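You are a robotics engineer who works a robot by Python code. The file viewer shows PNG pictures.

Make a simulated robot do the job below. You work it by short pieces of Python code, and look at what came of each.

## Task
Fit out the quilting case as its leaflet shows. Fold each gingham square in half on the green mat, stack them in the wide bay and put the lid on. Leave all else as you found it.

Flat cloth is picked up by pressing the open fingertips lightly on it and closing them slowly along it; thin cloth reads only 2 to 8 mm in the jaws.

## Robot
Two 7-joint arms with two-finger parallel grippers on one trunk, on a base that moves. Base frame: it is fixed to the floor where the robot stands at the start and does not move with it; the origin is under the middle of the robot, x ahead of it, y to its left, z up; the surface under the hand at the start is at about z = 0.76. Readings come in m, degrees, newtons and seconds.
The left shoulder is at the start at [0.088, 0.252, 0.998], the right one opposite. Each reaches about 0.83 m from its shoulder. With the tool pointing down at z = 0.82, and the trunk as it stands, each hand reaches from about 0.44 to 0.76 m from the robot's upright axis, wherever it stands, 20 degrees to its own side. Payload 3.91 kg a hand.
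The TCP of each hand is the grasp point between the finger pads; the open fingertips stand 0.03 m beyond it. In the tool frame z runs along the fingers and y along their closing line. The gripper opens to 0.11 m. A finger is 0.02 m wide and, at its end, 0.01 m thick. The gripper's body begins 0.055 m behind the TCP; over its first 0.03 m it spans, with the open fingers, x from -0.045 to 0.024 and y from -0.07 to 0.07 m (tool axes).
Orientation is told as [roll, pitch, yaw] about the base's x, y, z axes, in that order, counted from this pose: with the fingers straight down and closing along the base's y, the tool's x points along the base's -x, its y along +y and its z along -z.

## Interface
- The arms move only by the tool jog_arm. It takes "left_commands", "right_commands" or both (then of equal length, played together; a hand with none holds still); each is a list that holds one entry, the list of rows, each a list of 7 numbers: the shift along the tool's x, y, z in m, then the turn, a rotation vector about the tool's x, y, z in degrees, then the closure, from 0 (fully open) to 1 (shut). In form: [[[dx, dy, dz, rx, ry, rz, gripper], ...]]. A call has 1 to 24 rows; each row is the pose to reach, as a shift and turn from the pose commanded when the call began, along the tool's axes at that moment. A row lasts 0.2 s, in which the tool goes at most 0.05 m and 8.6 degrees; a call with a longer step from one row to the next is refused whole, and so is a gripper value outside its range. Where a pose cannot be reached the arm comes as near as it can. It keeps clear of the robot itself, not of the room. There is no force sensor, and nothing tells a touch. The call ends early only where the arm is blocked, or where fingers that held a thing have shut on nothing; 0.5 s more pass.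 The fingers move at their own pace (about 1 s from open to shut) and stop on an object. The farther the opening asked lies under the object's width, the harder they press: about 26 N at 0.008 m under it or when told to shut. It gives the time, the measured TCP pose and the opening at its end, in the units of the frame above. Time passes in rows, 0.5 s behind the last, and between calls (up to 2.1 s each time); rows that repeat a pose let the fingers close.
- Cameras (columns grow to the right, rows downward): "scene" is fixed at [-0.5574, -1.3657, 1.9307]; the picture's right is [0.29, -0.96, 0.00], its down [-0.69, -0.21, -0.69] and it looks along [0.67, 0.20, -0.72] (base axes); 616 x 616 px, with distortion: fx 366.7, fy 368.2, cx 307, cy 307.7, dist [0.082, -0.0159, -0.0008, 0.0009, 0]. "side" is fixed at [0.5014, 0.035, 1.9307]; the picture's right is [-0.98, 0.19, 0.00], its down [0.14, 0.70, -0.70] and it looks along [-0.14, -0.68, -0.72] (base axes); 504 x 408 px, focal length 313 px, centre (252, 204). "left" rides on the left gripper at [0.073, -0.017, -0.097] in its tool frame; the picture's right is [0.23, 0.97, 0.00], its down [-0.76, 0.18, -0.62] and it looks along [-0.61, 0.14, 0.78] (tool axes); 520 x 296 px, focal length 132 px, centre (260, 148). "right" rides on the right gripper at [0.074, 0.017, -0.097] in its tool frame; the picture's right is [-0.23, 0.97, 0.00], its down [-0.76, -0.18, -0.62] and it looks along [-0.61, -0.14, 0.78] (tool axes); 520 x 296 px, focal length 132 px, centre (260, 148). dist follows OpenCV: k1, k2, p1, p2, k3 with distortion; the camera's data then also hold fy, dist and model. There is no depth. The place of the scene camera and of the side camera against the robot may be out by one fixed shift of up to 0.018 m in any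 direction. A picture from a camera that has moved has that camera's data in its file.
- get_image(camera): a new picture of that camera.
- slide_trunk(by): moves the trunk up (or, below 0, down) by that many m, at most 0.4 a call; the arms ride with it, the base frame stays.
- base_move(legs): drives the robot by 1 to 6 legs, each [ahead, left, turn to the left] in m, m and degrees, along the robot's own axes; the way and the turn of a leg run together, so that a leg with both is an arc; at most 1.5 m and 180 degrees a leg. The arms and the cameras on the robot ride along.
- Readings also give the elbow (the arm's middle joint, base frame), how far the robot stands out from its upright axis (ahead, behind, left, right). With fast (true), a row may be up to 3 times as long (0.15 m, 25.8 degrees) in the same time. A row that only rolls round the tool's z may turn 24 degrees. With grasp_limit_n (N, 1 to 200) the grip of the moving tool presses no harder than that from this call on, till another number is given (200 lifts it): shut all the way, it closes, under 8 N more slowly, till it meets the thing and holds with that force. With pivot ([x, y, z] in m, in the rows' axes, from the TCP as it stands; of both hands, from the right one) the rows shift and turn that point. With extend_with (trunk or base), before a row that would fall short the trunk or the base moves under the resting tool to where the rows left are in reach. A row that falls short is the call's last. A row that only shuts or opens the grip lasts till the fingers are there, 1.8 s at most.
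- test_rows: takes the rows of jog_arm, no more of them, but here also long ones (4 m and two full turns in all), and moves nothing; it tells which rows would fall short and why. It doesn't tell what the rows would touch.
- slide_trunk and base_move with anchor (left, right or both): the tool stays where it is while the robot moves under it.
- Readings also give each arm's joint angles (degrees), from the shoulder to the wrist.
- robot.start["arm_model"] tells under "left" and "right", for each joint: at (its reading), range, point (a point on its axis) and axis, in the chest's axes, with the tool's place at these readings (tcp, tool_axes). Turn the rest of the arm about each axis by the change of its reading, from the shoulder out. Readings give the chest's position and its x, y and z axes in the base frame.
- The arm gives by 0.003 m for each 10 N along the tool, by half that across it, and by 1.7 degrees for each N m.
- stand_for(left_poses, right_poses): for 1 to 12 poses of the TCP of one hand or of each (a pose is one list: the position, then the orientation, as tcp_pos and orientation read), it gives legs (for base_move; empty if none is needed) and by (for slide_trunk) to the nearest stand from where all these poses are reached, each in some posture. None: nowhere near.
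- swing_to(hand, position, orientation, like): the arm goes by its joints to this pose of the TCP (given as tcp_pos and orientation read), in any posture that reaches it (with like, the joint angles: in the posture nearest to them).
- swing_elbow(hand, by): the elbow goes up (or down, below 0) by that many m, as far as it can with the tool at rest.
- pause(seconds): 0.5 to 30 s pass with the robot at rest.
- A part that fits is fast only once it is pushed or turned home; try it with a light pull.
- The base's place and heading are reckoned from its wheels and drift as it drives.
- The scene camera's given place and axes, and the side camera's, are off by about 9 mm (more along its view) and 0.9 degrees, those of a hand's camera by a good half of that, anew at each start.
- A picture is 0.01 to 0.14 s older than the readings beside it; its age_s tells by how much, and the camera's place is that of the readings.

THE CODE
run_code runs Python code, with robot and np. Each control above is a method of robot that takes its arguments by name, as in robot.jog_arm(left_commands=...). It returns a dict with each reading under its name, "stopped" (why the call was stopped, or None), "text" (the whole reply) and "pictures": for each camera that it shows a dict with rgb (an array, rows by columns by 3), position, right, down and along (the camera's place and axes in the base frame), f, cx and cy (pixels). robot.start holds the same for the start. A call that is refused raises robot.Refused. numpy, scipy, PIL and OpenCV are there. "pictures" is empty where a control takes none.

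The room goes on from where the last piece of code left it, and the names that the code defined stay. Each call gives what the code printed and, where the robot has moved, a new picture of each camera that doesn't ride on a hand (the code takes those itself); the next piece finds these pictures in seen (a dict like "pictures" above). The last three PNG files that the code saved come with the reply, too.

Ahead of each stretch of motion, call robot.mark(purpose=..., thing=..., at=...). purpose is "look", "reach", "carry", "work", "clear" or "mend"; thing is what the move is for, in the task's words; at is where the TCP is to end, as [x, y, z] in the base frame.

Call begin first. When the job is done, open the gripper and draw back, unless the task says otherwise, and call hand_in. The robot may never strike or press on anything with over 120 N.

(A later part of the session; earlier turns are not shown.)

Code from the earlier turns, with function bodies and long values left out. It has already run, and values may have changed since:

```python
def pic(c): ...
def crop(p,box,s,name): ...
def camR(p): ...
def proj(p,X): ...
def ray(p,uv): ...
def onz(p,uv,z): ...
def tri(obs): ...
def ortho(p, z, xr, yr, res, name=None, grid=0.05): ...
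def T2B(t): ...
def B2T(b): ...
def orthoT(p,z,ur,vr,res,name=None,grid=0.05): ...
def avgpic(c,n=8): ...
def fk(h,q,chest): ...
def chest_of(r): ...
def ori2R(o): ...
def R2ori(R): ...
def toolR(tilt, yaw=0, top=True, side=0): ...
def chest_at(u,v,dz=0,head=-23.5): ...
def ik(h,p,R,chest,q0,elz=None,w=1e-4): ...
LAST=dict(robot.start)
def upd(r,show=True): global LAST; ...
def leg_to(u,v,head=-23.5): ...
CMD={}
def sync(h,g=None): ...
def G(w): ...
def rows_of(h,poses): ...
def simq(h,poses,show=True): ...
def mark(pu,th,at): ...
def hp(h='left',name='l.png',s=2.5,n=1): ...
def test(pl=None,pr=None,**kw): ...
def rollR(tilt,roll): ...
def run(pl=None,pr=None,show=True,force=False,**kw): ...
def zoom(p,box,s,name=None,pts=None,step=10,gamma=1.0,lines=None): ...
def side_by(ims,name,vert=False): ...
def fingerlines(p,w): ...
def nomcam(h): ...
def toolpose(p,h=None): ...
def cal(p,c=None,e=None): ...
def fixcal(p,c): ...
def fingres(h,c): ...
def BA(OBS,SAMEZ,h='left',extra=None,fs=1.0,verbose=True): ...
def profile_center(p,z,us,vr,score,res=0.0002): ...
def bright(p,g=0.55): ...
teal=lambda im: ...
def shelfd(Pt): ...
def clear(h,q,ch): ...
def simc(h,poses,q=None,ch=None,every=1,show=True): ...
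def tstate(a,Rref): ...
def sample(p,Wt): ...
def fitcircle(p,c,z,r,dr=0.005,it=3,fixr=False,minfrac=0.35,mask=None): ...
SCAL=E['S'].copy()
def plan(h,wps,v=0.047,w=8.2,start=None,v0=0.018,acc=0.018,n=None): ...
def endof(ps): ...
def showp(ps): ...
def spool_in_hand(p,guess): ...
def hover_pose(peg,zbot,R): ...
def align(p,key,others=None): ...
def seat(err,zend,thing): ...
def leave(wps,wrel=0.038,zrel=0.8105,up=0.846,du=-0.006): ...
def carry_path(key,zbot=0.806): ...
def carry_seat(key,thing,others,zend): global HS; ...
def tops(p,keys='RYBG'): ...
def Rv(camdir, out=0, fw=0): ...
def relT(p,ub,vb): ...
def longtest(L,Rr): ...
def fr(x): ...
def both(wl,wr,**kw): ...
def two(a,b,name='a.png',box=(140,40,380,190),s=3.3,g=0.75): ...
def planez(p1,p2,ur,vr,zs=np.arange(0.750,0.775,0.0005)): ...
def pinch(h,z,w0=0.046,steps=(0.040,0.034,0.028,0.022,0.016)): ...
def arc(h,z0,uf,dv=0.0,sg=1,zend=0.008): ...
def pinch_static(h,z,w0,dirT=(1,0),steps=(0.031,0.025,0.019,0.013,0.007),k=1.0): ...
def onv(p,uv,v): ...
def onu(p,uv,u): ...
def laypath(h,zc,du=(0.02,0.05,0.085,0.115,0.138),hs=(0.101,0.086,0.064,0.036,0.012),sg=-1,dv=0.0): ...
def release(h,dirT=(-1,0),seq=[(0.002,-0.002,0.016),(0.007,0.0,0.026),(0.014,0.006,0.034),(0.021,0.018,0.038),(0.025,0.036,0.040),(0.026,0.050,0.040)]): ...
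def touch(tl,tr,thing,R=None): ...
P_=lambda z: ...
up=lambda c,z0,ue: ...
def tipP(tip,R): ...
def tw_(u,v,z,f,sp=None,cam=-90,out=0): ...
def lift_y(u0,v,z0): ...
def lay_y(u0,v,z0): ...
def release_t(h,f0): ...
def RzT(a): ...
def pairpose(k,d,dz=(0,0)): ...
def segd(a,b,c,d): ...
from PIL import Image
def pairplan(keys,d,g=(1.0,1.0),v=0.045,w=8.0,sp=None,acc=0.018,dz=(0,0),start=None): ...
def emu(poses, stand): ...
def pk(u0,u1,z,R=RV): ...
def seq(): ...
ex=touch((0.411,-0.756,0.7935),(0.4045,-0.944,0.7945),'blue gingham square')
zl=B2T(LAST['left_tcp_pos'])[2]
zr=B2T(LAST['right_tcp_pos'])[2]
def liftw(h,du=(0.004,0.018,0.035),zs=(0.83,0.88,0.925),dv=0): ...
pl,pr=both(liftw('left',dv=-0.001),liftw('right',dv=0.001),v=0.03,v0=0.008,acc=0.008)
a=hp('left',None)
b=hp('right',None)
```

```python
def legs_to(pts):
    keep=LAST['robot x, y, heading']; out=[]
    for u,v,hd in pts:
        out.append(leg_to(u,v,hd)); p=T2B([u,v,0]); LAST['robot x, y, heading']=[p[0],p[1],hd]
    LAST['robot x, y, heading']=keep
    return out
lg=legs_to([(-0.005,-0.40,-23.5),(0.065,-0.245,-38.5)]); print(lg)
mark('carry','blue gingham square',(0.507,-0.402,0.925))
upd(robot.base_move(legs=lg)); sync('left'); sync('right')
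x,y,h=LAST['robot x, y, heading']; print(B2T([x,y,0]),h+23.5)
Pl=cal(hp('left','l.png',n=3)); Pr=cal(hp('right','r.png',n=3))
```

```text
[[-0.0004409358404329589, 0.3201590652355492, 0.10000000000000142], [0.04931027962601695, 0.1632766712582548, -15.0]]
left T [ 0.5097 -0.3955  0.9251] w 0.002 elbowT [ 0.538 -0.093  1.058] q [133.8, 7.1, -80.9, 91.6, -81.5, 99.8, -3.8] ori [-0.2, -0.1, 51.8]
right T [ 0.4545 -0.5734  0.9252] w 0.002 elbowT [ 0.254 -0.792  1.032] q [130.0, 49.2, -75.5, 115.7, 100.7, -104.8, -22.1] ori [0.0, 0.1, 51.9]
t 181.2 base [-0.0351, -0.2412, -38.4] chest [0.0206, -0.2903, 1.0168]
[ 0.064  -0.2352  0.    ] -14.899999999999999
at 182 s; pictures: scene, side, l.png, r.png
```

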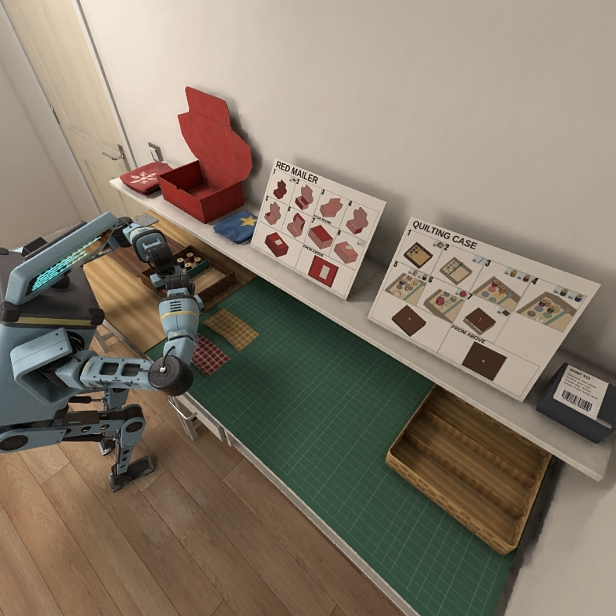

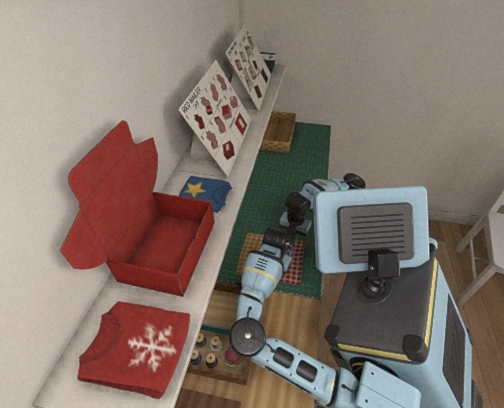

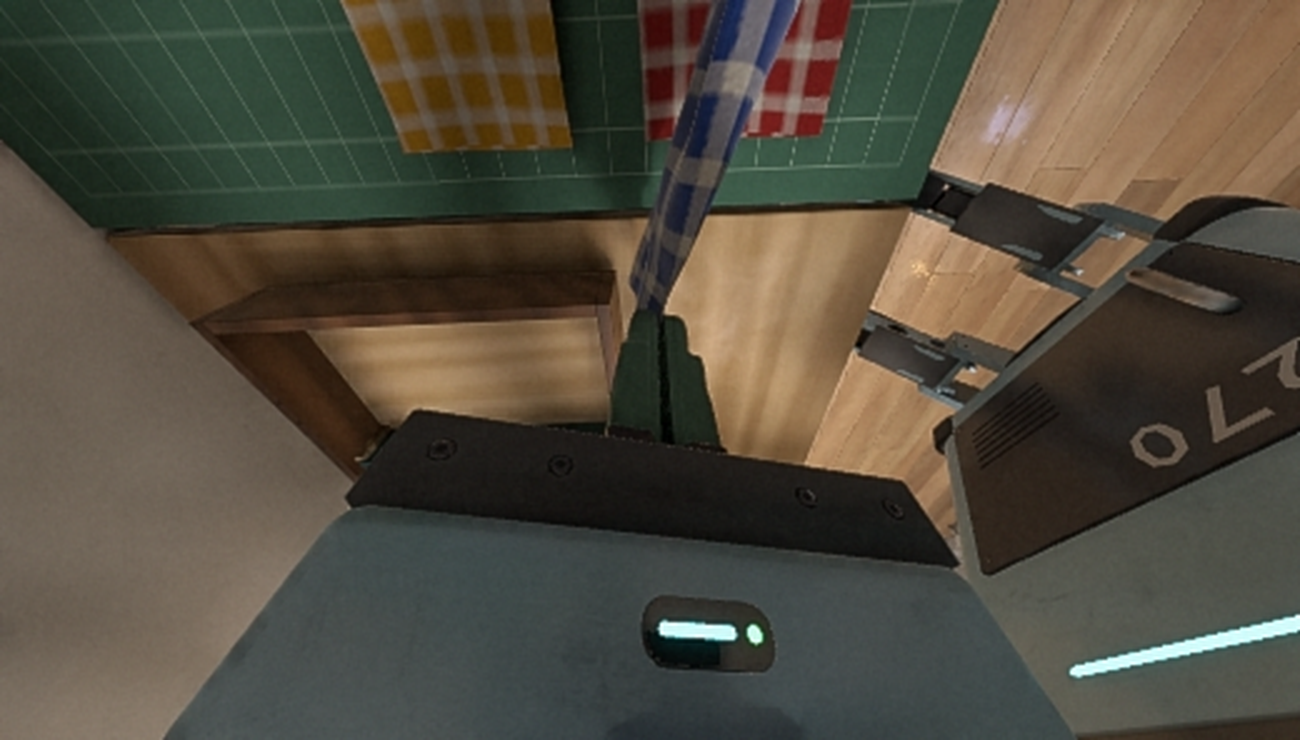

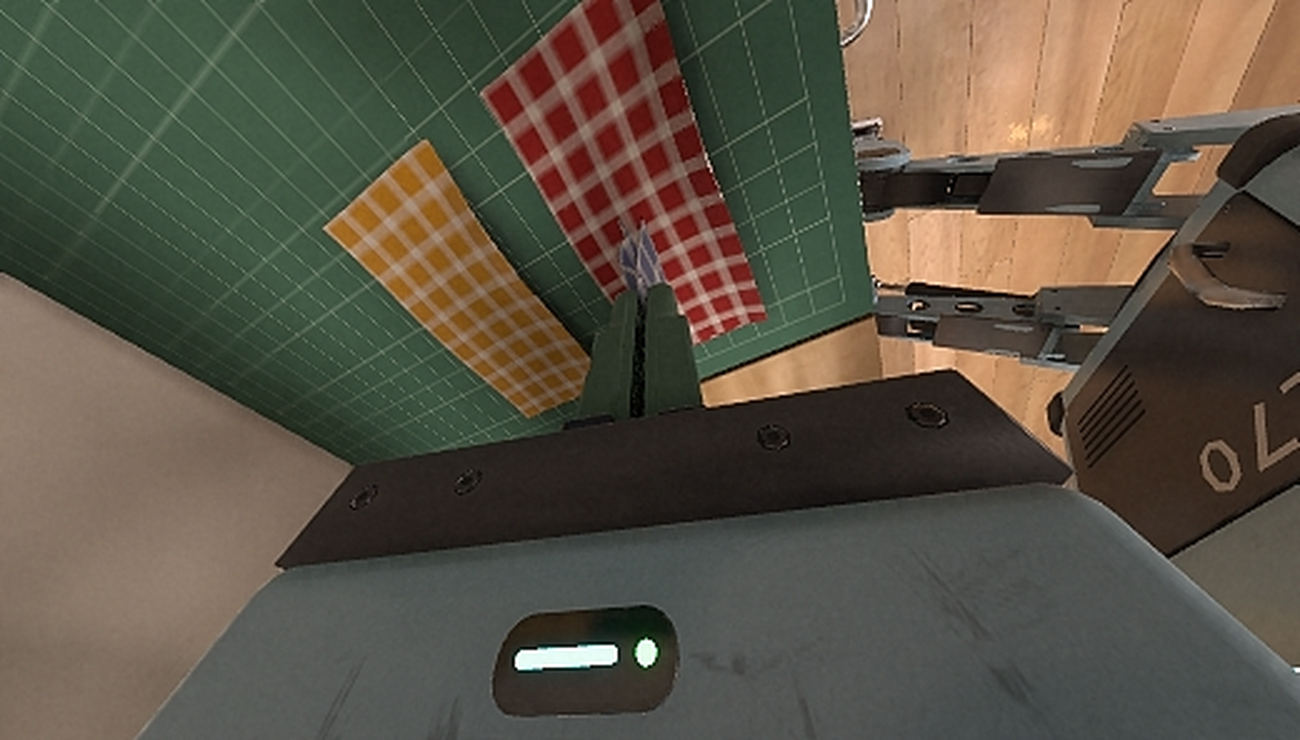

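```python
Pb=dict(Pl); Pb['rgb']=np.clip(Pl['rgb'].astype(float)*1.8,0,255).astype(np.uint8)
orthoT(Pb,0.823,(0.50,0.88),(-0.44,-0.14),0.0004,'l.png',0.02)
a=orthoT(Pl,0.768,(0.36,0.72),(-0.56,-0.38),0.0005,None,0.02); b=orthoT(Pr,0.768,(0.36,0.72),(-0.72,-0.40),0.0005,None,0.02)
I=Image.new('RGB',(a.width+b.width,a.height)); I.paste(a,(0,0)); I.paste(b,(a.width,0)); I.save('r.png')
crop(Pb,(60,90,280,200),6,'c.png')
```

```text
at 182 s; pictures: l.png, r.png, c.png
```

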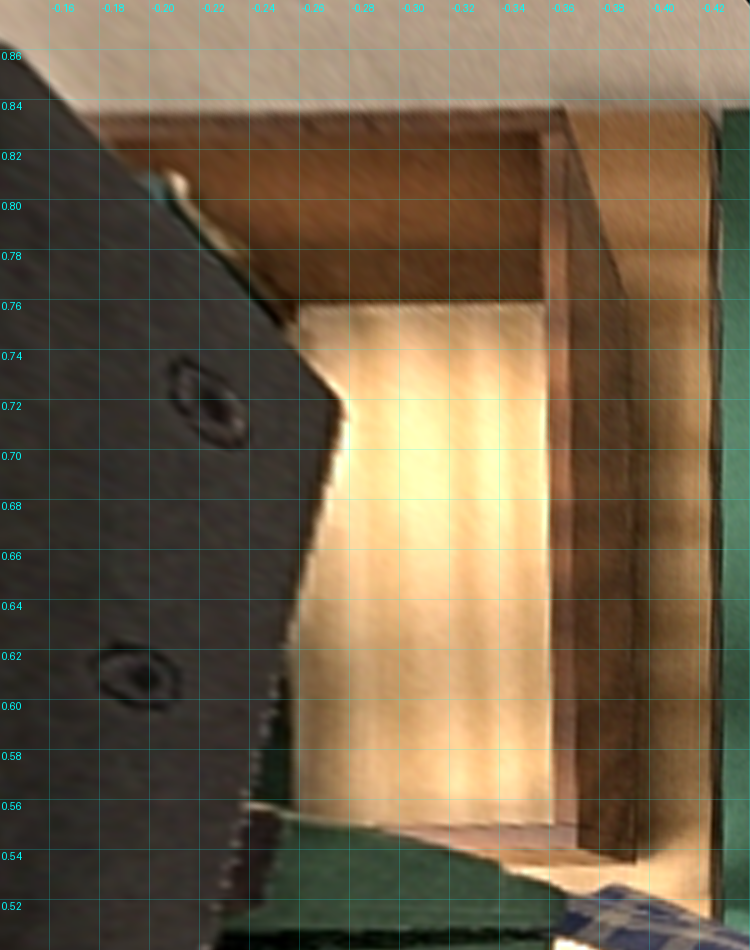

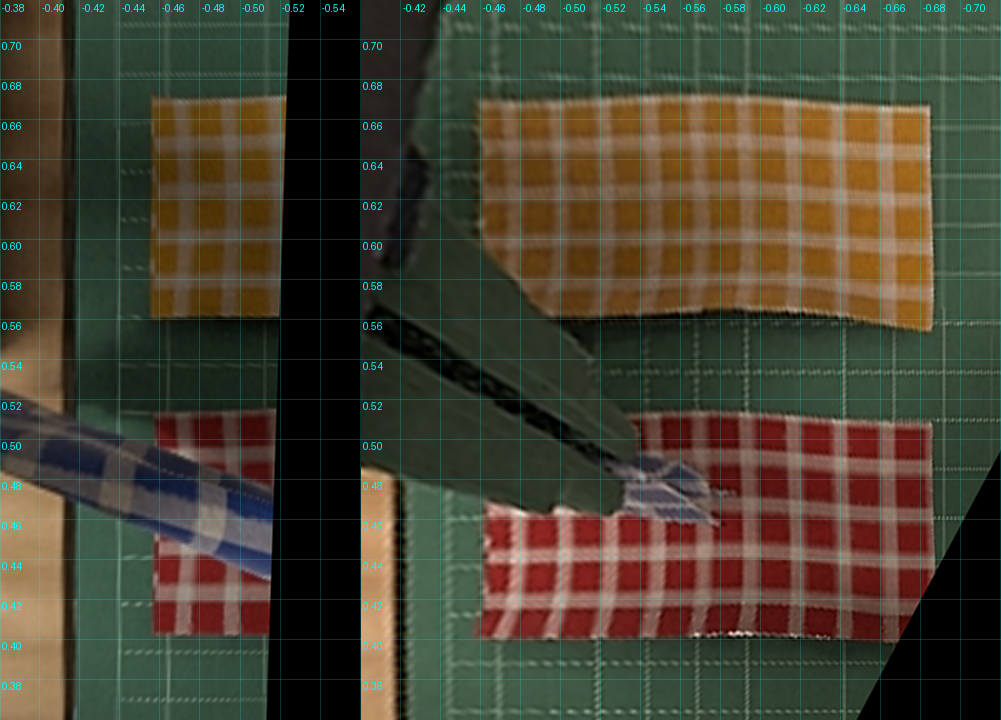

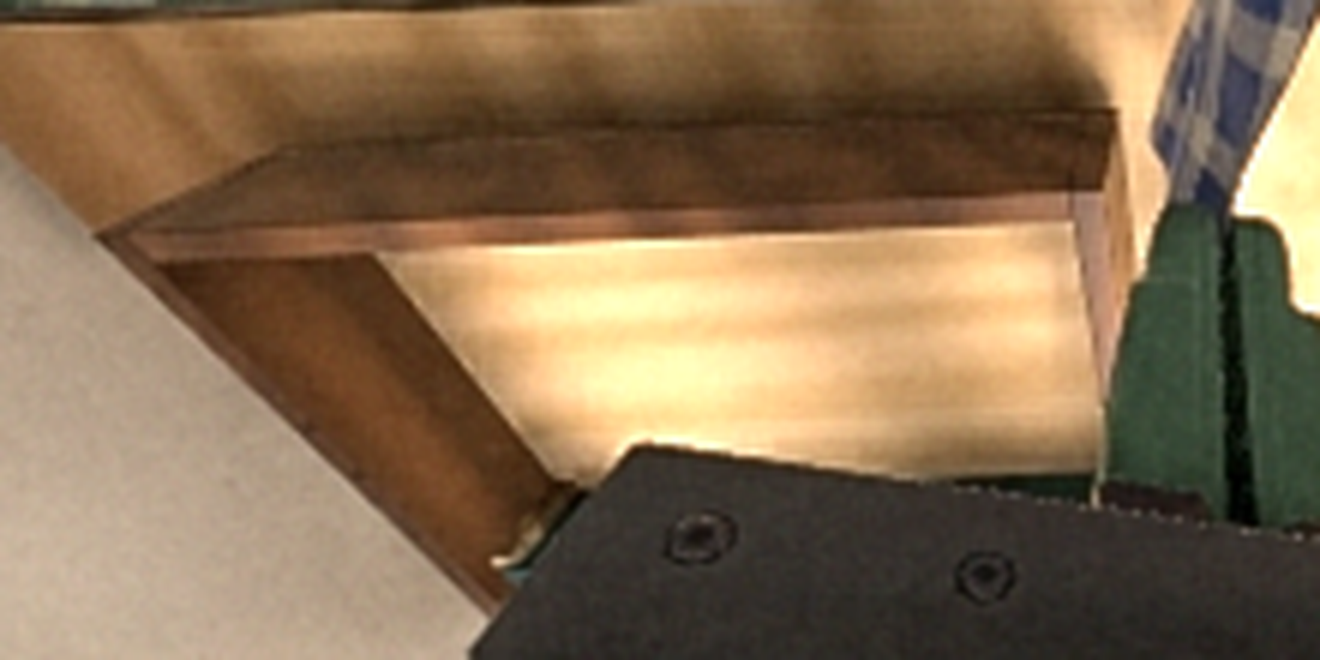

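```python
c=B2T(Pl['position']); print('cam',c)
def reproj(u,v,z0,z1): 
    k=(c[2]-z1)/(c[2]-z0); return (c[:2]+k*(np.array([u,v])-c[:2])).round(4)
print('far floor',reproj(0.758,-0.30,0.823,0.7705),'divider foot',reproj(0.60,-0.2575,0.823,0.7705),reproj(0.757,-0.260,0.823,0.7705),'outer foot near',reproj(0.535,-0.395,0.823,0.7625),'far',reproj(0.765,-0.39,0.823,0.7625))
print('divider top far',reproj(0.805,-0.207,0.823,0.8155))
S=fixcal(pic('scene'),SCAL); orthoT(S,0.823,(0.45,0.90),(-0.45,0.35),0.001,'s.png',0.05)
```

```text
cam [ 0.5099 -0.4714  1.0239]
far floor [ 0.8228 -0.2552] divider foot [ 0.6236 -0.2016] [ 0.8216 -0.2048] outer foot near [ 0.5426 -0.372 ] far [ 0.8418 -0.3655]
divider top far [ 0.816  -0.1971]
at 182 s; pictures: s.png
```

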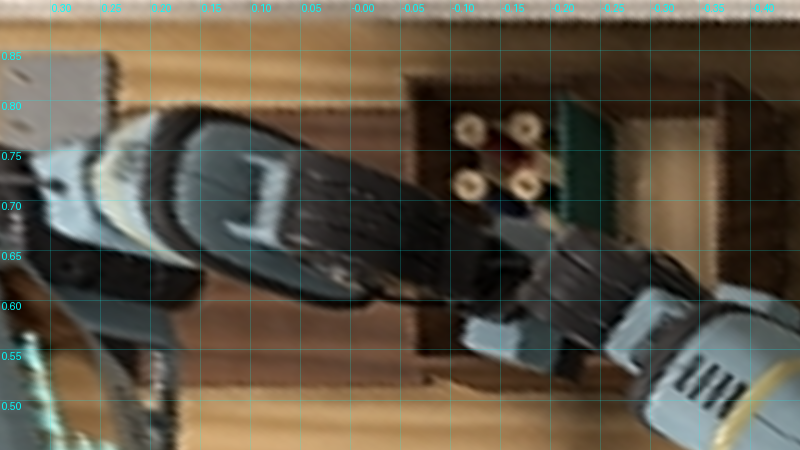

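```python
def pairnow():
    a=B2T(CMD['left']['p']+0.03*CMD['left']['R'][:,2]); b=B2T(CMD['right']['p']+0.03*CMD['right']['R'][:,2]); e=a-b
    return (a+b)/2,np.degrees(np.arctan2(e[1],e[0])),np.linalg.norm(e)
cc,psi,d=pairnow(); print(cc,psi,d)
UB=0.6865
def baykeys(st=0.0,vend=-0.243):
    return [(0.655,-0.452,0.880,18,45,9,5,9),(0.684,-0.378,0.854,2.5,36,9,3,9),(UB,-0.335,0.830,0.8,27,8,2,8),(UB,-0.29,0.802+st*0.7,0.8,16,6,0,6),(UB,vend,0.7825+st,0.8,5,4,0,4)]
K=[(*cc,psi+1,0,0,0,0),(0.57,-0.495,0.887,52,24,7,6,3)]+baykeys()
pl,pr=pairplan(K,d,v=0.045,sp=[0.015,0.045,0.045,0.03,0.025,0.02,0.006],acc=0.012); print(len(pl))
print(simc('left',pl,every=2)[1]); print(simc('right',pr,every=4)[1])
print(test(pl[:24],pr[:24]))
```

```text
[ 0.4822 -0.4845  0.8952] 72.75788974774038 0.1863877848546188
20
[ 0.538 -0.404  0.922] [135.   6. -83.  90. -88.  98. -13.] e0.0000 el [ 0.535 -0.098  1.065] wr [ 0.513 -0.403  1.111] clear 0.057
[ 0.589 -0.413  0.917] [136.   8. -87.  89. -99.  92. -25.] e0.0000 el [ 0.536 -0.091  1.068] wr [ 0.527 -0.398  1.096] clear 0.052
[ 0.639 -0.419  0.912] [ 134.   12.  -89.   90. -108.   80.  -37.] e0.0000 el [ 0.543 -0.066  1.057] wr [ 0.556 -0.374  1.076] clear 0.035
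[ 0.684 -0.415  0.907] [ 131.   19.  -89.   90. -114.   65.  -51.] e0.0000 el [ 0.549 -0.028  1.036] wr [ 0.595 -0.333  1.053] clear 0.017
[ 0.729 -0.406  0.901] [ 126.   23.  -86.   83. -106.   51.  -77.] e0.0000 el [ 0.55  -0.002  1.01 ] wr [ 0.658 -0.29   1.034] clear 0.009
[ 0.765 -0.375  0.887] [ 123.   22.  -80.   69.  -88.   58. -112.] e0.0000 el [ 0.55  -0.007  0.994] wr [ 0.725 -0.259  1.031] clear 0.012
[ 0.775 -0.332  0.864] [ 123.   23.  -82.   65.  -86.   66. -122.] e0.0000 el [ 0.55  -0.001  0.997] wr [ 0.745 -0.238  1.026] clear 0.015
[ 0.776 -0.294  0.839] [ 124.   24.  -85.   63.  -87.   73. -124.] e0.0000 el [0.549 0.001 1.001] wr [ 0.753 -0.23   1.016] clear 0.021
[ 0.777 -0.262  0.822] [ 125.   23.  -89.   61.  -88.   79. -126.] e0.0000 el [0.55  0.    1.004] wr [ 0.76  -0.226  1.007] clear 0.027
[ 0.778 -0.239  0.812] [ 126.   23.  -91.   60.  -89.   83. -127.] e0.0000 el [ 0.55  -0.001  1.005] wr [ 0.764 -0.223  1.001] clear 0.030
0.008611911371706235
[ 0.497 -0.573  0.919] [ 130.   46.  -77.  111.   93. -101.   -8.] e0.0000 el [ 0.269 -0.783  1.03 ] wr [ 0.478 -0.57   1.108] clear 0.117
[ 0.538 -0.531  0.914] [129.  38. -78. 106.  89. -98.  19.] e0.0000 el [ 0.308 -0.753  1.031] wr [ 0.508 -0.528  1.101] clear 0.087
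[ 0.581 -0.41   0.893] [129.  17. -82.  93.  84. -97.  55.] e0.0000 el [ 0.383 -0.655  1.03 ] wr [ 0.551 -0.401  1.081] clear 0.046
[ 0.59  -0.306  0.841] [124.   1. -84.  82.  82. -93.  64.] e0.0000 el [ 0.412 -0.571  1.001] wr [ 0.568 -0.305  1.029] clear 0.054
[ 0.591 -0.244  0.812] [122.  -9. -86.  70.  82. -91.  63.] e0.0000 el [ 0.418 -0.508  0.987] wr [ 0.578 -0.245  1.002] clear 0.067
0.04339137102861724
every row is in reach
at 182 s; pictures: scene, side
```

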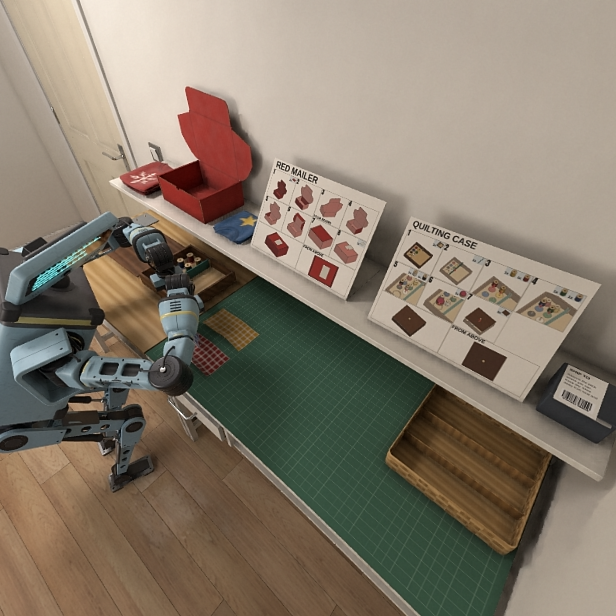

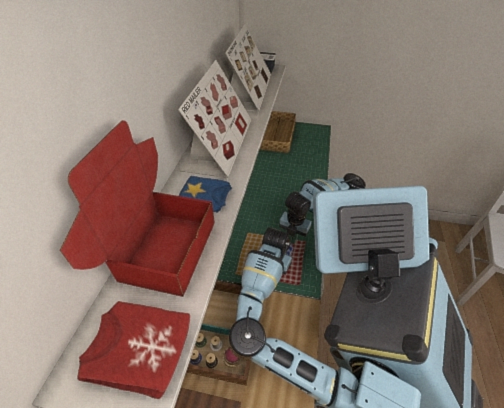

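```python
KA=[(*cc,psi+1,0,0,0,0),(0.57,-0.495,0.887,52,24,7,6,3),(0.655,-0.455,0.880,18,45,9,5,9),(0.682,-0.405,0.865,4,40,9,4,9)]
pl,pr=pairplan(KA,[d,0.184,0.183,0.183],v=0.045,sp=[0.015,0.045,0.045,0.012],acc=0.012); print(len(pl))
print(simc('left',pl,show=False)[1])
mark('carry','blue gingham square',B2T(pl[-1][0])); run(pl,pr)
print(clear('left',np.array(LAST['left_joint angles']),chest_of(LAST)))
Pl=cal(hp('left','l.png',n=2)); Pr=cal(hp('right','r.png',n=2))
```

```text
13
0.008688103847820372
left T [ 0.7678 -0.3795  0.8874] err mm [ 0.5  0.4 -0.3] deg [-0.18  0.15 -0.03] w 0.002 el [ 0.55  -0.013  0.996] q [ 123.   21.  -80.   66.  -86.   57. -115.] chestz 1.0174 t 185.0
right T [ 0.5865 -0.4092  0.8947] err mm [0.6 0.5 0.1] deg [0.14 0.09 0.09] w 0.002 el [ 0.384 -0.651  1.032] q [129.  16. -82.  92.  84. -97.  56.] chestz 1.0174 t 185.0
0.01134564271801669
at 185 s; pictures: scene, side, l.png, r.png
```

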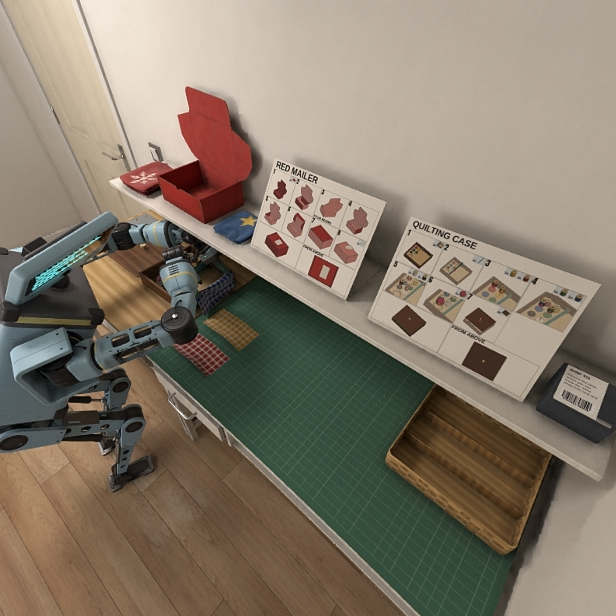

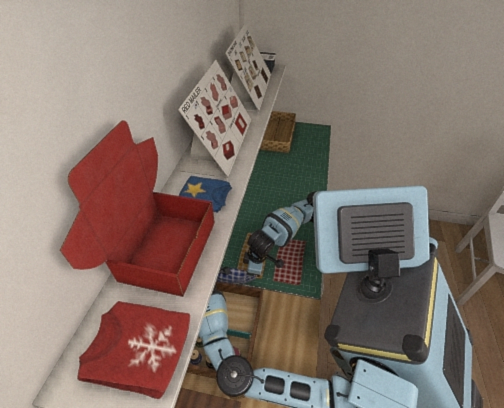

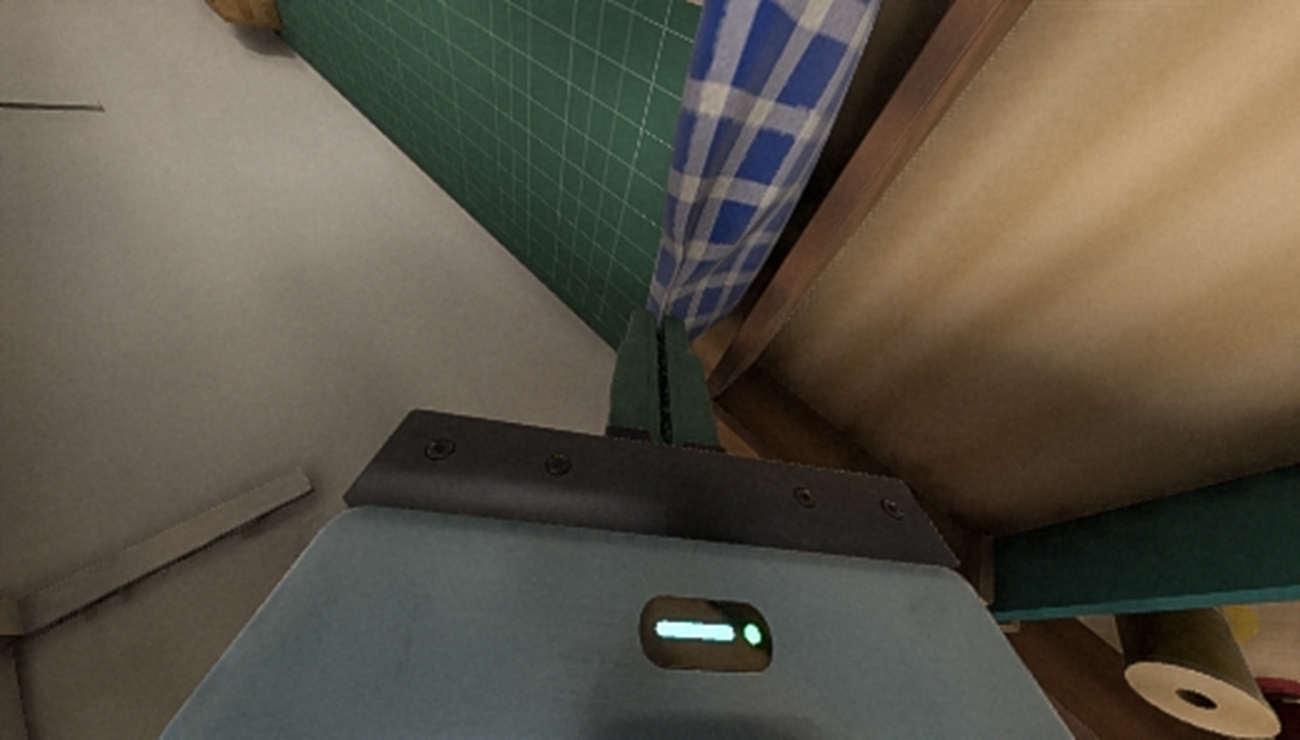

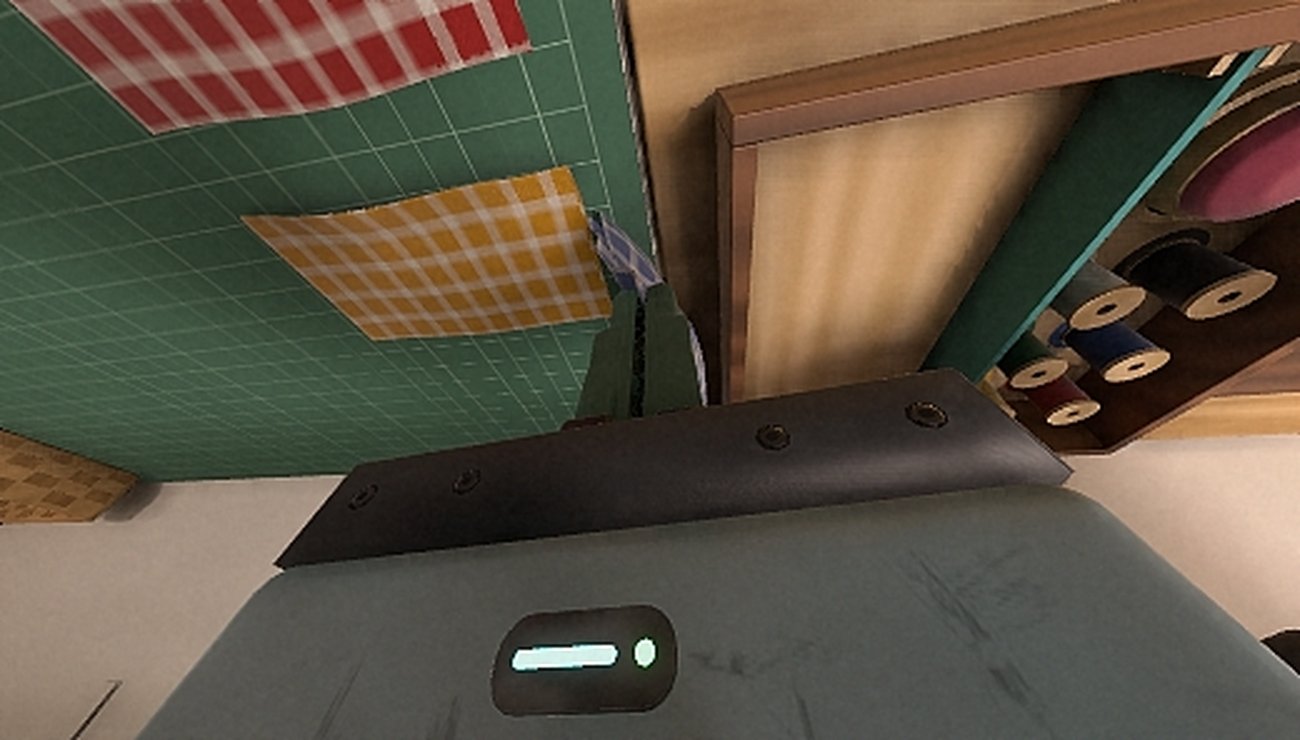

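```python
f=lambda p,x,y,z: B2T(onz(p,(x/2.5,y/2.5),z)).round(4)
print('R rim outer corner',f(Pr,733,115,0.823),'inner',f(Pr,758,143,0.823),'inner far',f(Pr,745,398,0.823),'near wall inner',f(Pr,1200,62,0.823))
print('R divider top right edge',f(Pr,1258,50,0.8155),f(Pr,985,372,0.8155),'foot',f(Pr,1090,85,0.7705),f(Pr,920,372,0.7705))
print('L rim inner',f(Pl,1035,0,0.823),f(Pl,760,362,0.823),'outer corner',f(Pl,708,398,0.823))
print('L divider top',f(Pl,997,611,0.8155),f(Pl,1298,578,0.8155),'foot',f(Pl,997,536,0.7705),f(Pl,1298,463,0.7705))
```

```text
R rim outer corner [ 0.5385 -0.3722  0.823 ] inner [ 0.549  -0.3624  0.823 ] inner far [ 0.7158 -0.3591  0.823 ] near wall inner [ 0.5479 -0.2222  0.823 ]
R divider top right edge [ 0.5494 -0.1984  0.8155] [ 0.7147 -0.1941  0.8155] foot [ 0.5635 -0.2038  0.7705] [ 0.766  -0.1941  0.7705]
L rim inner [ 0.6542 -0.3589  0.823 ] [ 0.7825 -0.3555  0.823 ] outer corner [ 0.8289 -0.3664  0.823 ]
L divider top [ 0.8143 -0.201   0.8155] [ 0.7305 -0.2039  0.8155] foot [ 0.8134 -0.2022  0.7705] [ 0.7168 -0.2028  0.7705]
at 185 s; pictures: none, as the robot has not moved
```

```python
UB=0.684
KB2=[KA[-1],(UB,-0.37,0.851,1.8,35,9,3,9),(UB,-0.335,0.832,0.8,27,8,2,8),(UB,-0.29,0.803,0.8,16,6,0,6),(UB,-0.241,0.783,0.8,5,4,0,4)]
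pl,pr=pairplan(KB2,0.183,v=0.035,sp=[0.012,0.025,0.025,0.02,0.006],acc=0.008); print(len(pl))
print(simc('left',pl,show=False)[1])
mark('carry','blue gingham square',B2T(pl[-1][0])); run(pl,pr)
Pl=cal(hp('left','l.png',n=2)); Pr=cal(hp('right','r.png',n=2))
```

```text
9
0.011779583732402565
left T [ 0.7734 -0.2368  0.8128] err mm [-0.   0.4 -0. ] deg [ 0.11  0.19 -0.14] w 0.002 el [0.55  0.005 1.007] q [ 126.   24.  -92.   62.  -89.   83. -127.] chestz 1.0169 t 187.4
right T [ 0.5909 -0.2424  0.8126] err mm [ 0.4 -0.1 -0.3] deg [ 0.3  -0.1  -0.08] w 0.002 el [ 0.418 -0.507  0.985] q [122. -10. -85.  70.  81. -92.  64.] chestz 1.0169 t 187.4
at 187 s; pictures: scene, side, l.png, r.png
```

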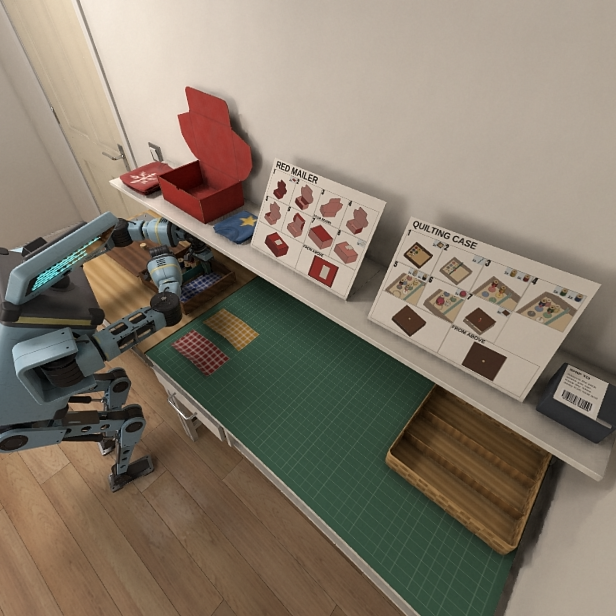

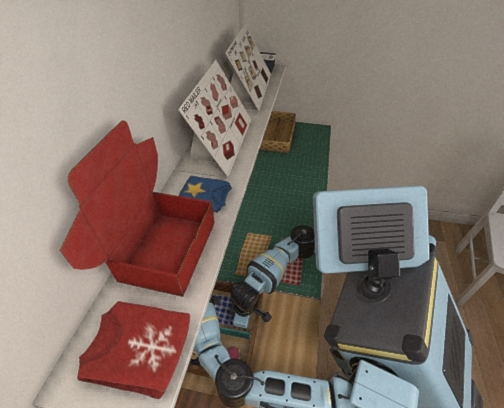

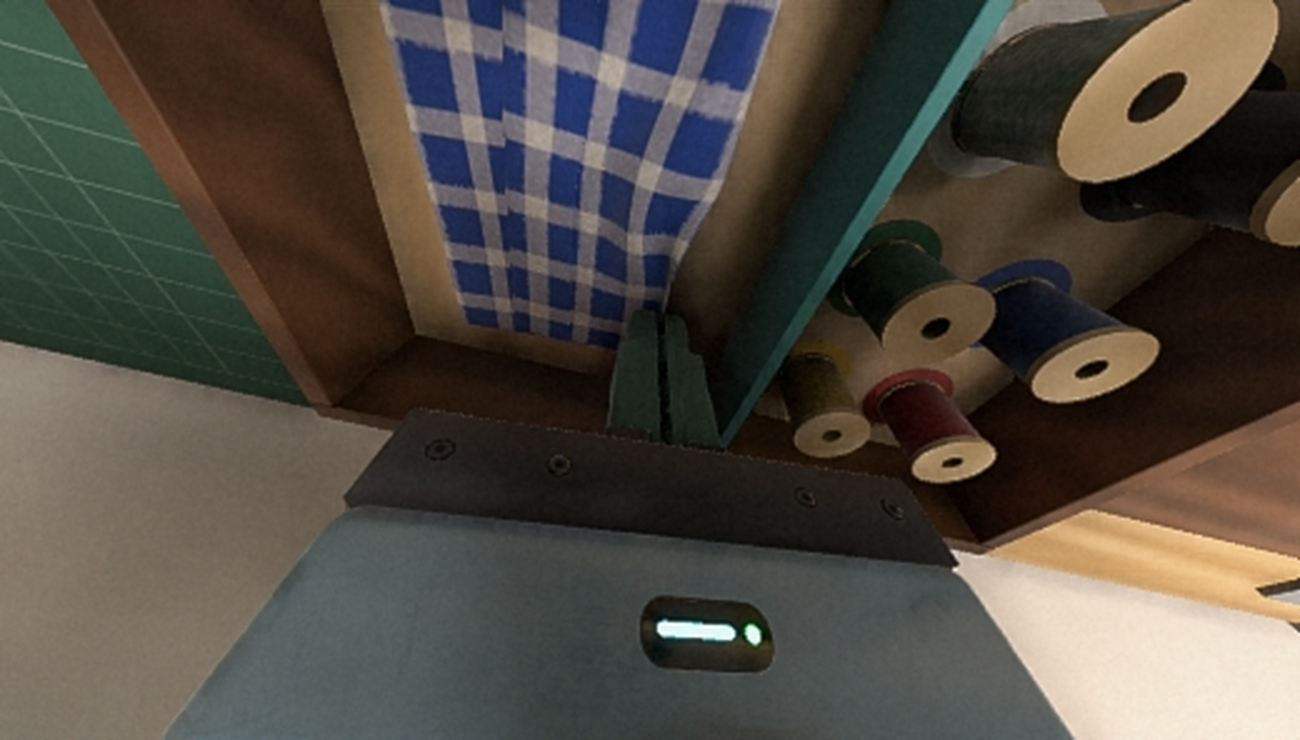

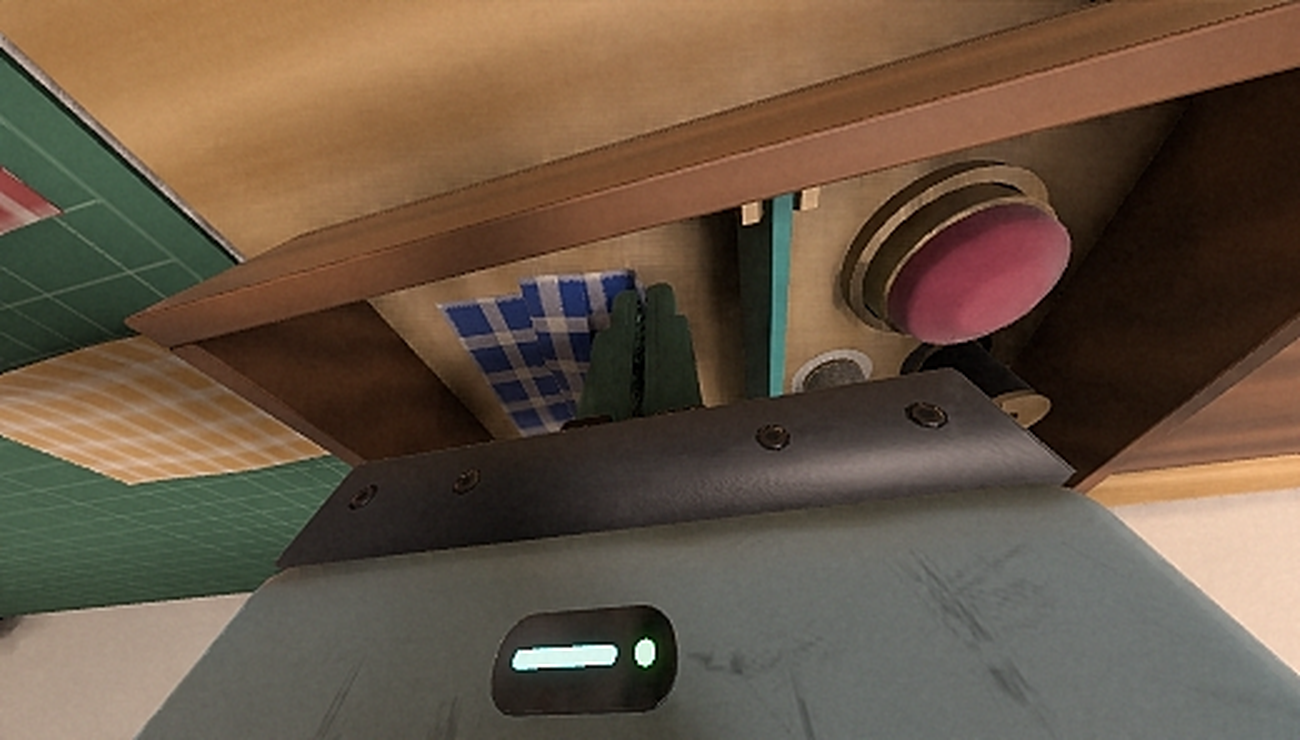

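```python
Pl=cal(hp('left',None,n=4)); Pr=cal(hp('right',None,n=4))
a=orthoT(Pl,0.774,(0.54,0.83),(-0.38,-0.19),0.0003,None,0.02); b=orthoT(Pr,0.774,(0.54,0.83),(-0.38,-0.19),0.0003,None,0.02)
I=Image.new('RGB',(a.width+b.width,a.height)); I.paste(a,(0,0)); I.paste(b,(a.width,0)); I.save('l.png')
crop(Pr,(160,90,290,190),10,'r.png'); crop(Pl,(140,0,330,160),7,'c.png')
```

```text
at 187 s; pictures: l.png, r.png, c.png
```

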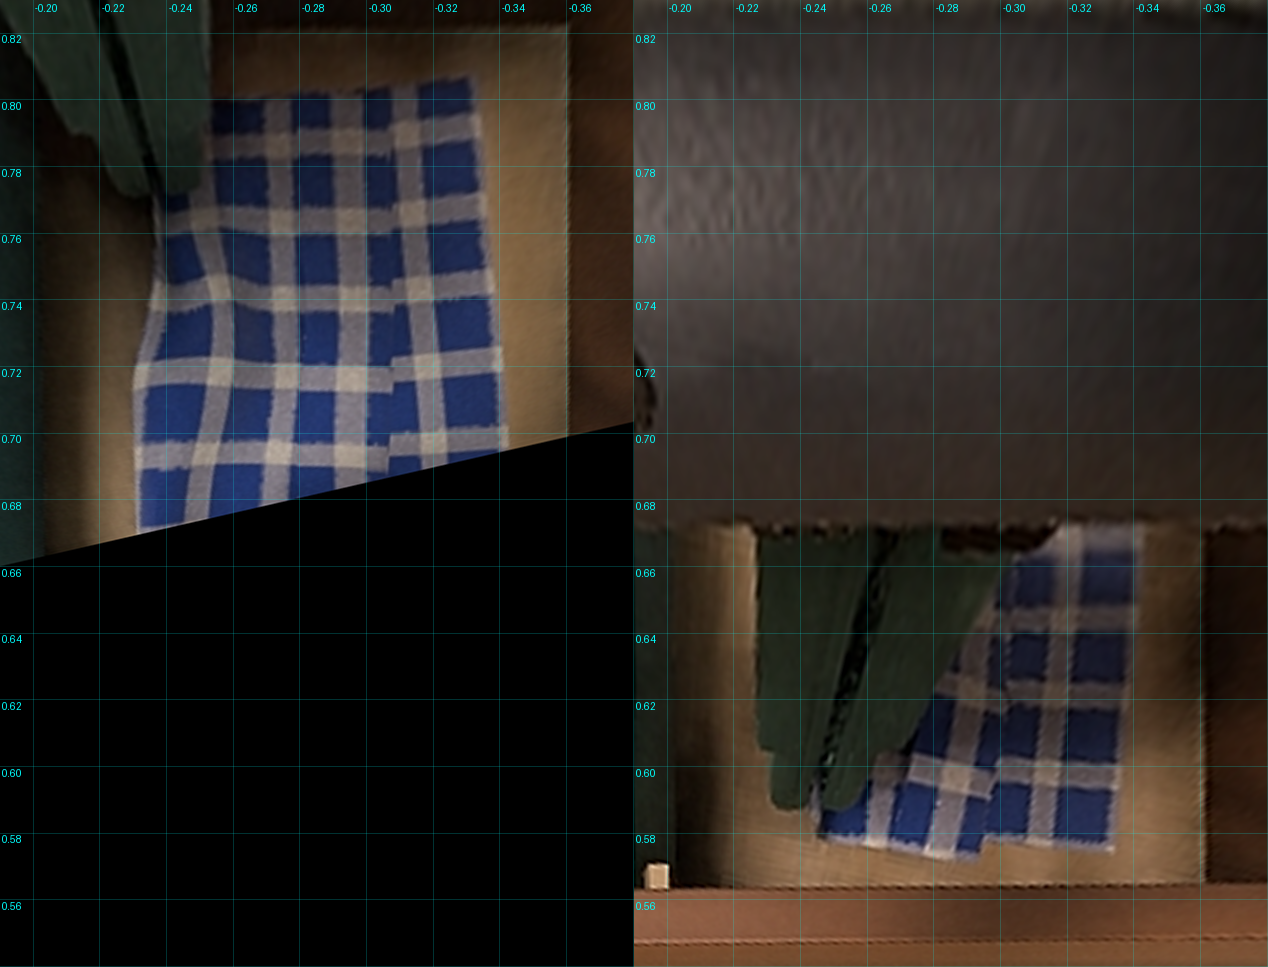

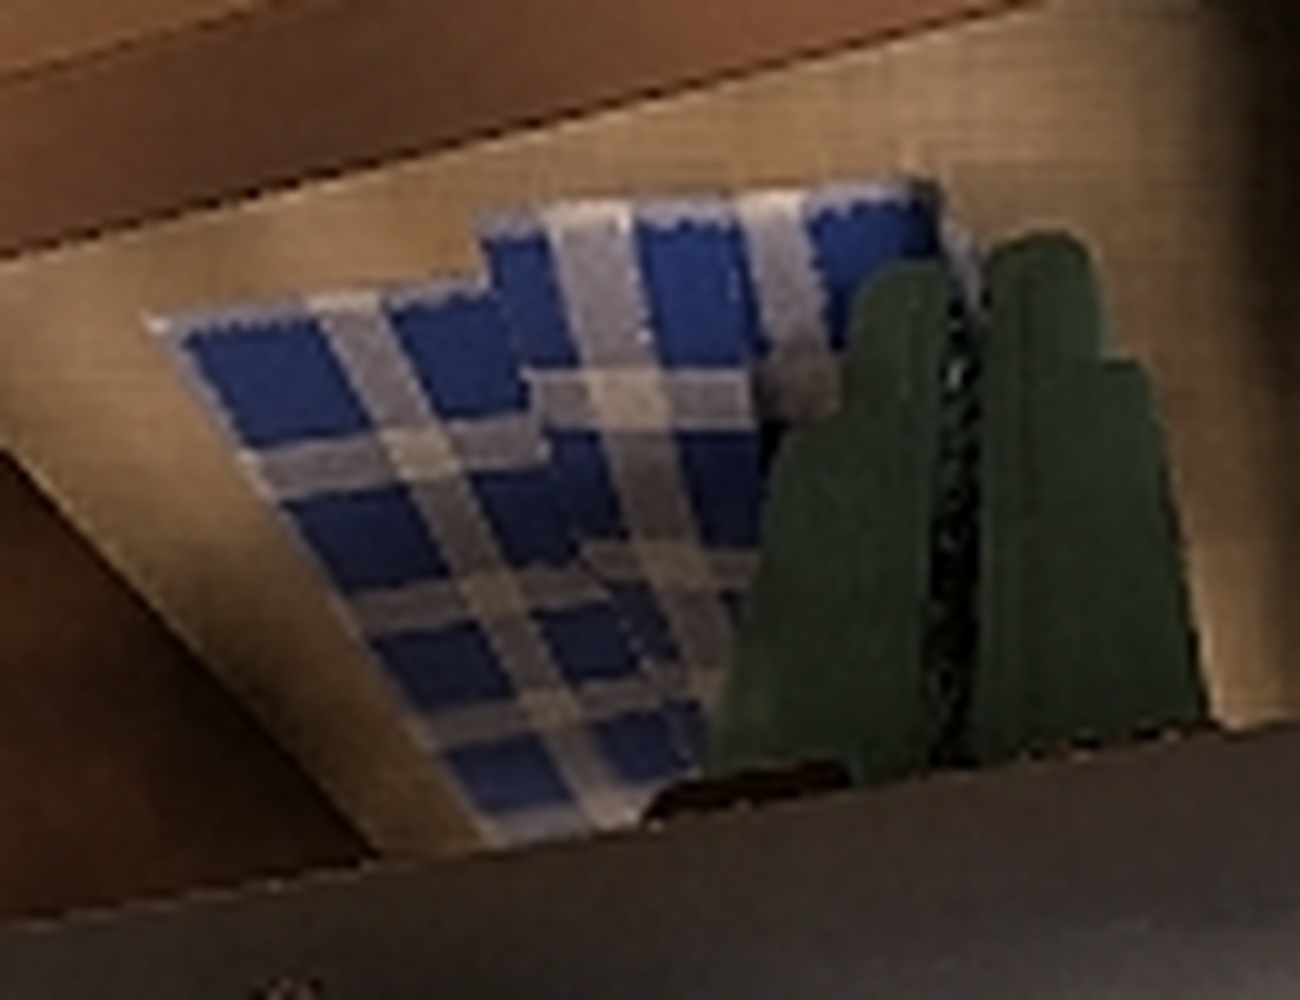

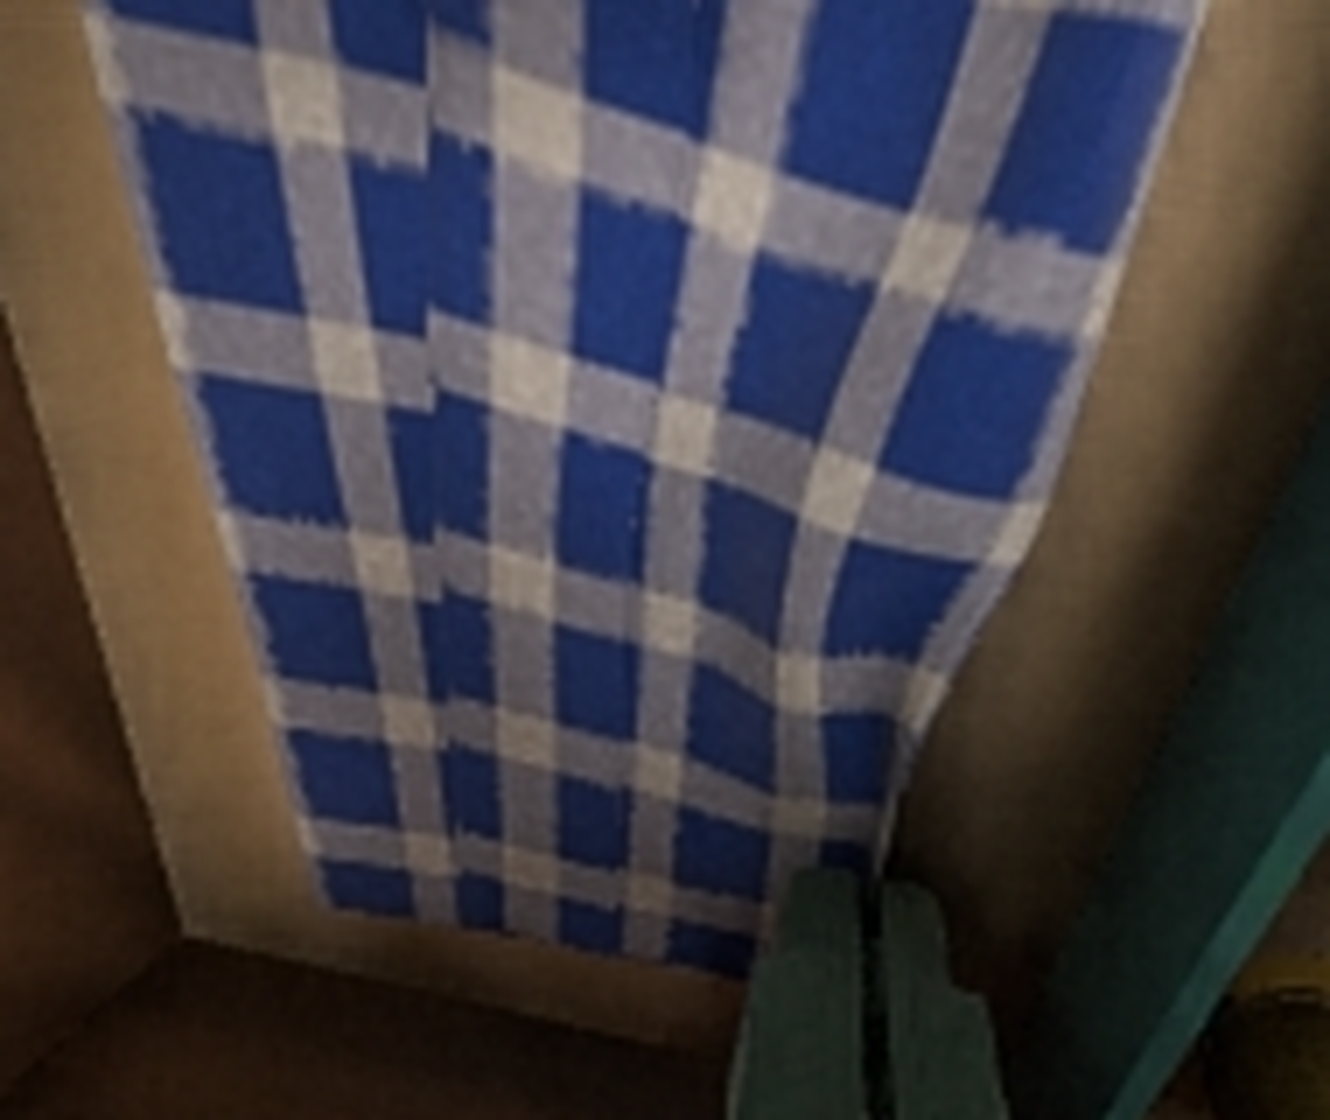

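```python
Kend=KB2[-1]
KL=[Kend,(UB,-0.262,0.815,0.8,20,6,0,6),(UB,-0.30,0.855,0.8,38,8,2,8),(UB,-0.325,0.880,0.8,47,9,3,9),(UB,-0.338,0.890,0.8,50,9,3,9)]
pl,pr=pairplan(KL,0.183,v=0.035,sp=[0.01,0.03,0.03,0.02,0.006],acc=0.008); print(len(pl))
ql,m=simc('left',pl,every=2); print(m); qr,m=simc('right',pr,every=4); print(m); print(test(pl,pr))
for k in [(UB,-0.355,0.925,0.8,62,9,3,9),(UB,-0.39,0.935,3,64,9,3,9),(0.655,-0.45,0.93,18,60,9,3,9)]:
    a=pairpose(k,0.183); ql,_=simc('left',[(a[0][0],a[0][1],1)],q=ql); qr,_=simc('right',[(a[1][0],a[1][1],1)],q=qr)
    pl=pl+[(a[0][0],a[0][1],1)]; pr=pr+[(a[1][0],a[1][1],1)]
print(test(pl,pr))
```

```text
9
[ 0.773 -0.243  0.828] [ 125.   28.  -88.   66.  -88.   78. -126.] e0.0000 el [0.547 0.026 1.005] wr [ 0.756 -0.202  1.013] clear 0.022
[ 0.772 -0.258  0.854] [ 123.   32.  -83.   71.  -84.   71. -125.] e0.0000 el [0.543 0.051 0.998] wr [ 0.749 -0.177  1.024] clear 0.016
[ 0.771 -0.284  0.882] [ 120.   34.  -77.   74.  -80.   61. -125.] e0.0000 el [0.539 0.065 0.986] wr [ 0.742 -0.164  1.027] clear 0.017
[ 0.77  -0.307  0.904] [ 118.   34.  -74.   75.  -78.   55. -125.] e0.0000 el [0.539 0.063 0.978] wr [ 0.739 -0.167  1.029] clear 0.016
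[ 0.77  -0.314  0.909] [ 118.   33.  -73.   75.  -78.   54. -125.] e0.0000 el [0.54  0.059 0.977] wr [ 0.739 -0.171  1.03 ] clear 0.015
0.01534033317352506
[ 0.589 -0.273  0.857] [125.  -4. -83.  78.  82. -95.  65.] e0.0000 el [ 0.417 -0.54   1.009] wr [ 0.567 -0.273  1.045] clear 0.044
[ 0.588 -0.33   0.914] [ 131.    4.  -80.   84.   85. -100.   63.] e0.0000 el [ 0.408 -0.584  1.041] wr [ 0.558 -0.321  1.102] clear 0.037
[ 0.588 -0.338  0.92 ] [ 131.    5.  -80.   84.   85. -100.   63.] e0.0000 el [ 0.406 -0.589  1.044] wr [ 0.558 -0.328  1.107] clear 0.037
0.03695290920100929
every row is in reach
[ 0.77  -0.328  0.939] [ 114.   34.  -67.   76.  -73.   48. -129.] e0.0000 el [0.537 0.062 0.961] wr [ 0.738 -0.162  1.027] clear 0.018
[ 0.588 -0.355  0.955] [ 134.    6.  -77.   84.   88. -103.   61.] e0.0000 el [ 0.401 -0.599  1.062] wr [ 0.558 -0.345  1.142] clear 0.037
[ 0.769 -0.359  0.948] [ 116.   30.  -68.   75.  -76.   44. -123.] e0.0000 el [0.542 0.043 0.965] wr [ 0.731 -0.192  1.03 ] clear 0.015
[ 0.588 -0.393  0.965] [ 134.   12.  -76.   86.   88. -104.   56.] e0.0000 el [ 0.39  -0.629  1.063] wr [ 0.558 -0.385  1.152] clear 0.037
[ 0.73  -0.399  0.945] [ 115.   27.  -69.   90. -115.   47.  -78.] e0.0000 el [0.544 0.025 0.958] wr [ 0.651 -0.253  1.039] clear 0.006
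[ 0.563 -0.478  0.96 ] [ 132.   27.  -74.   97.   90. -103.   37.] e0.0000 el [ 0.349 -0.706  1.047] wr [ 0.532 -0.478  1.147] clear 0.063
every row is in reach
at 187 s; pictures: scene, side
```

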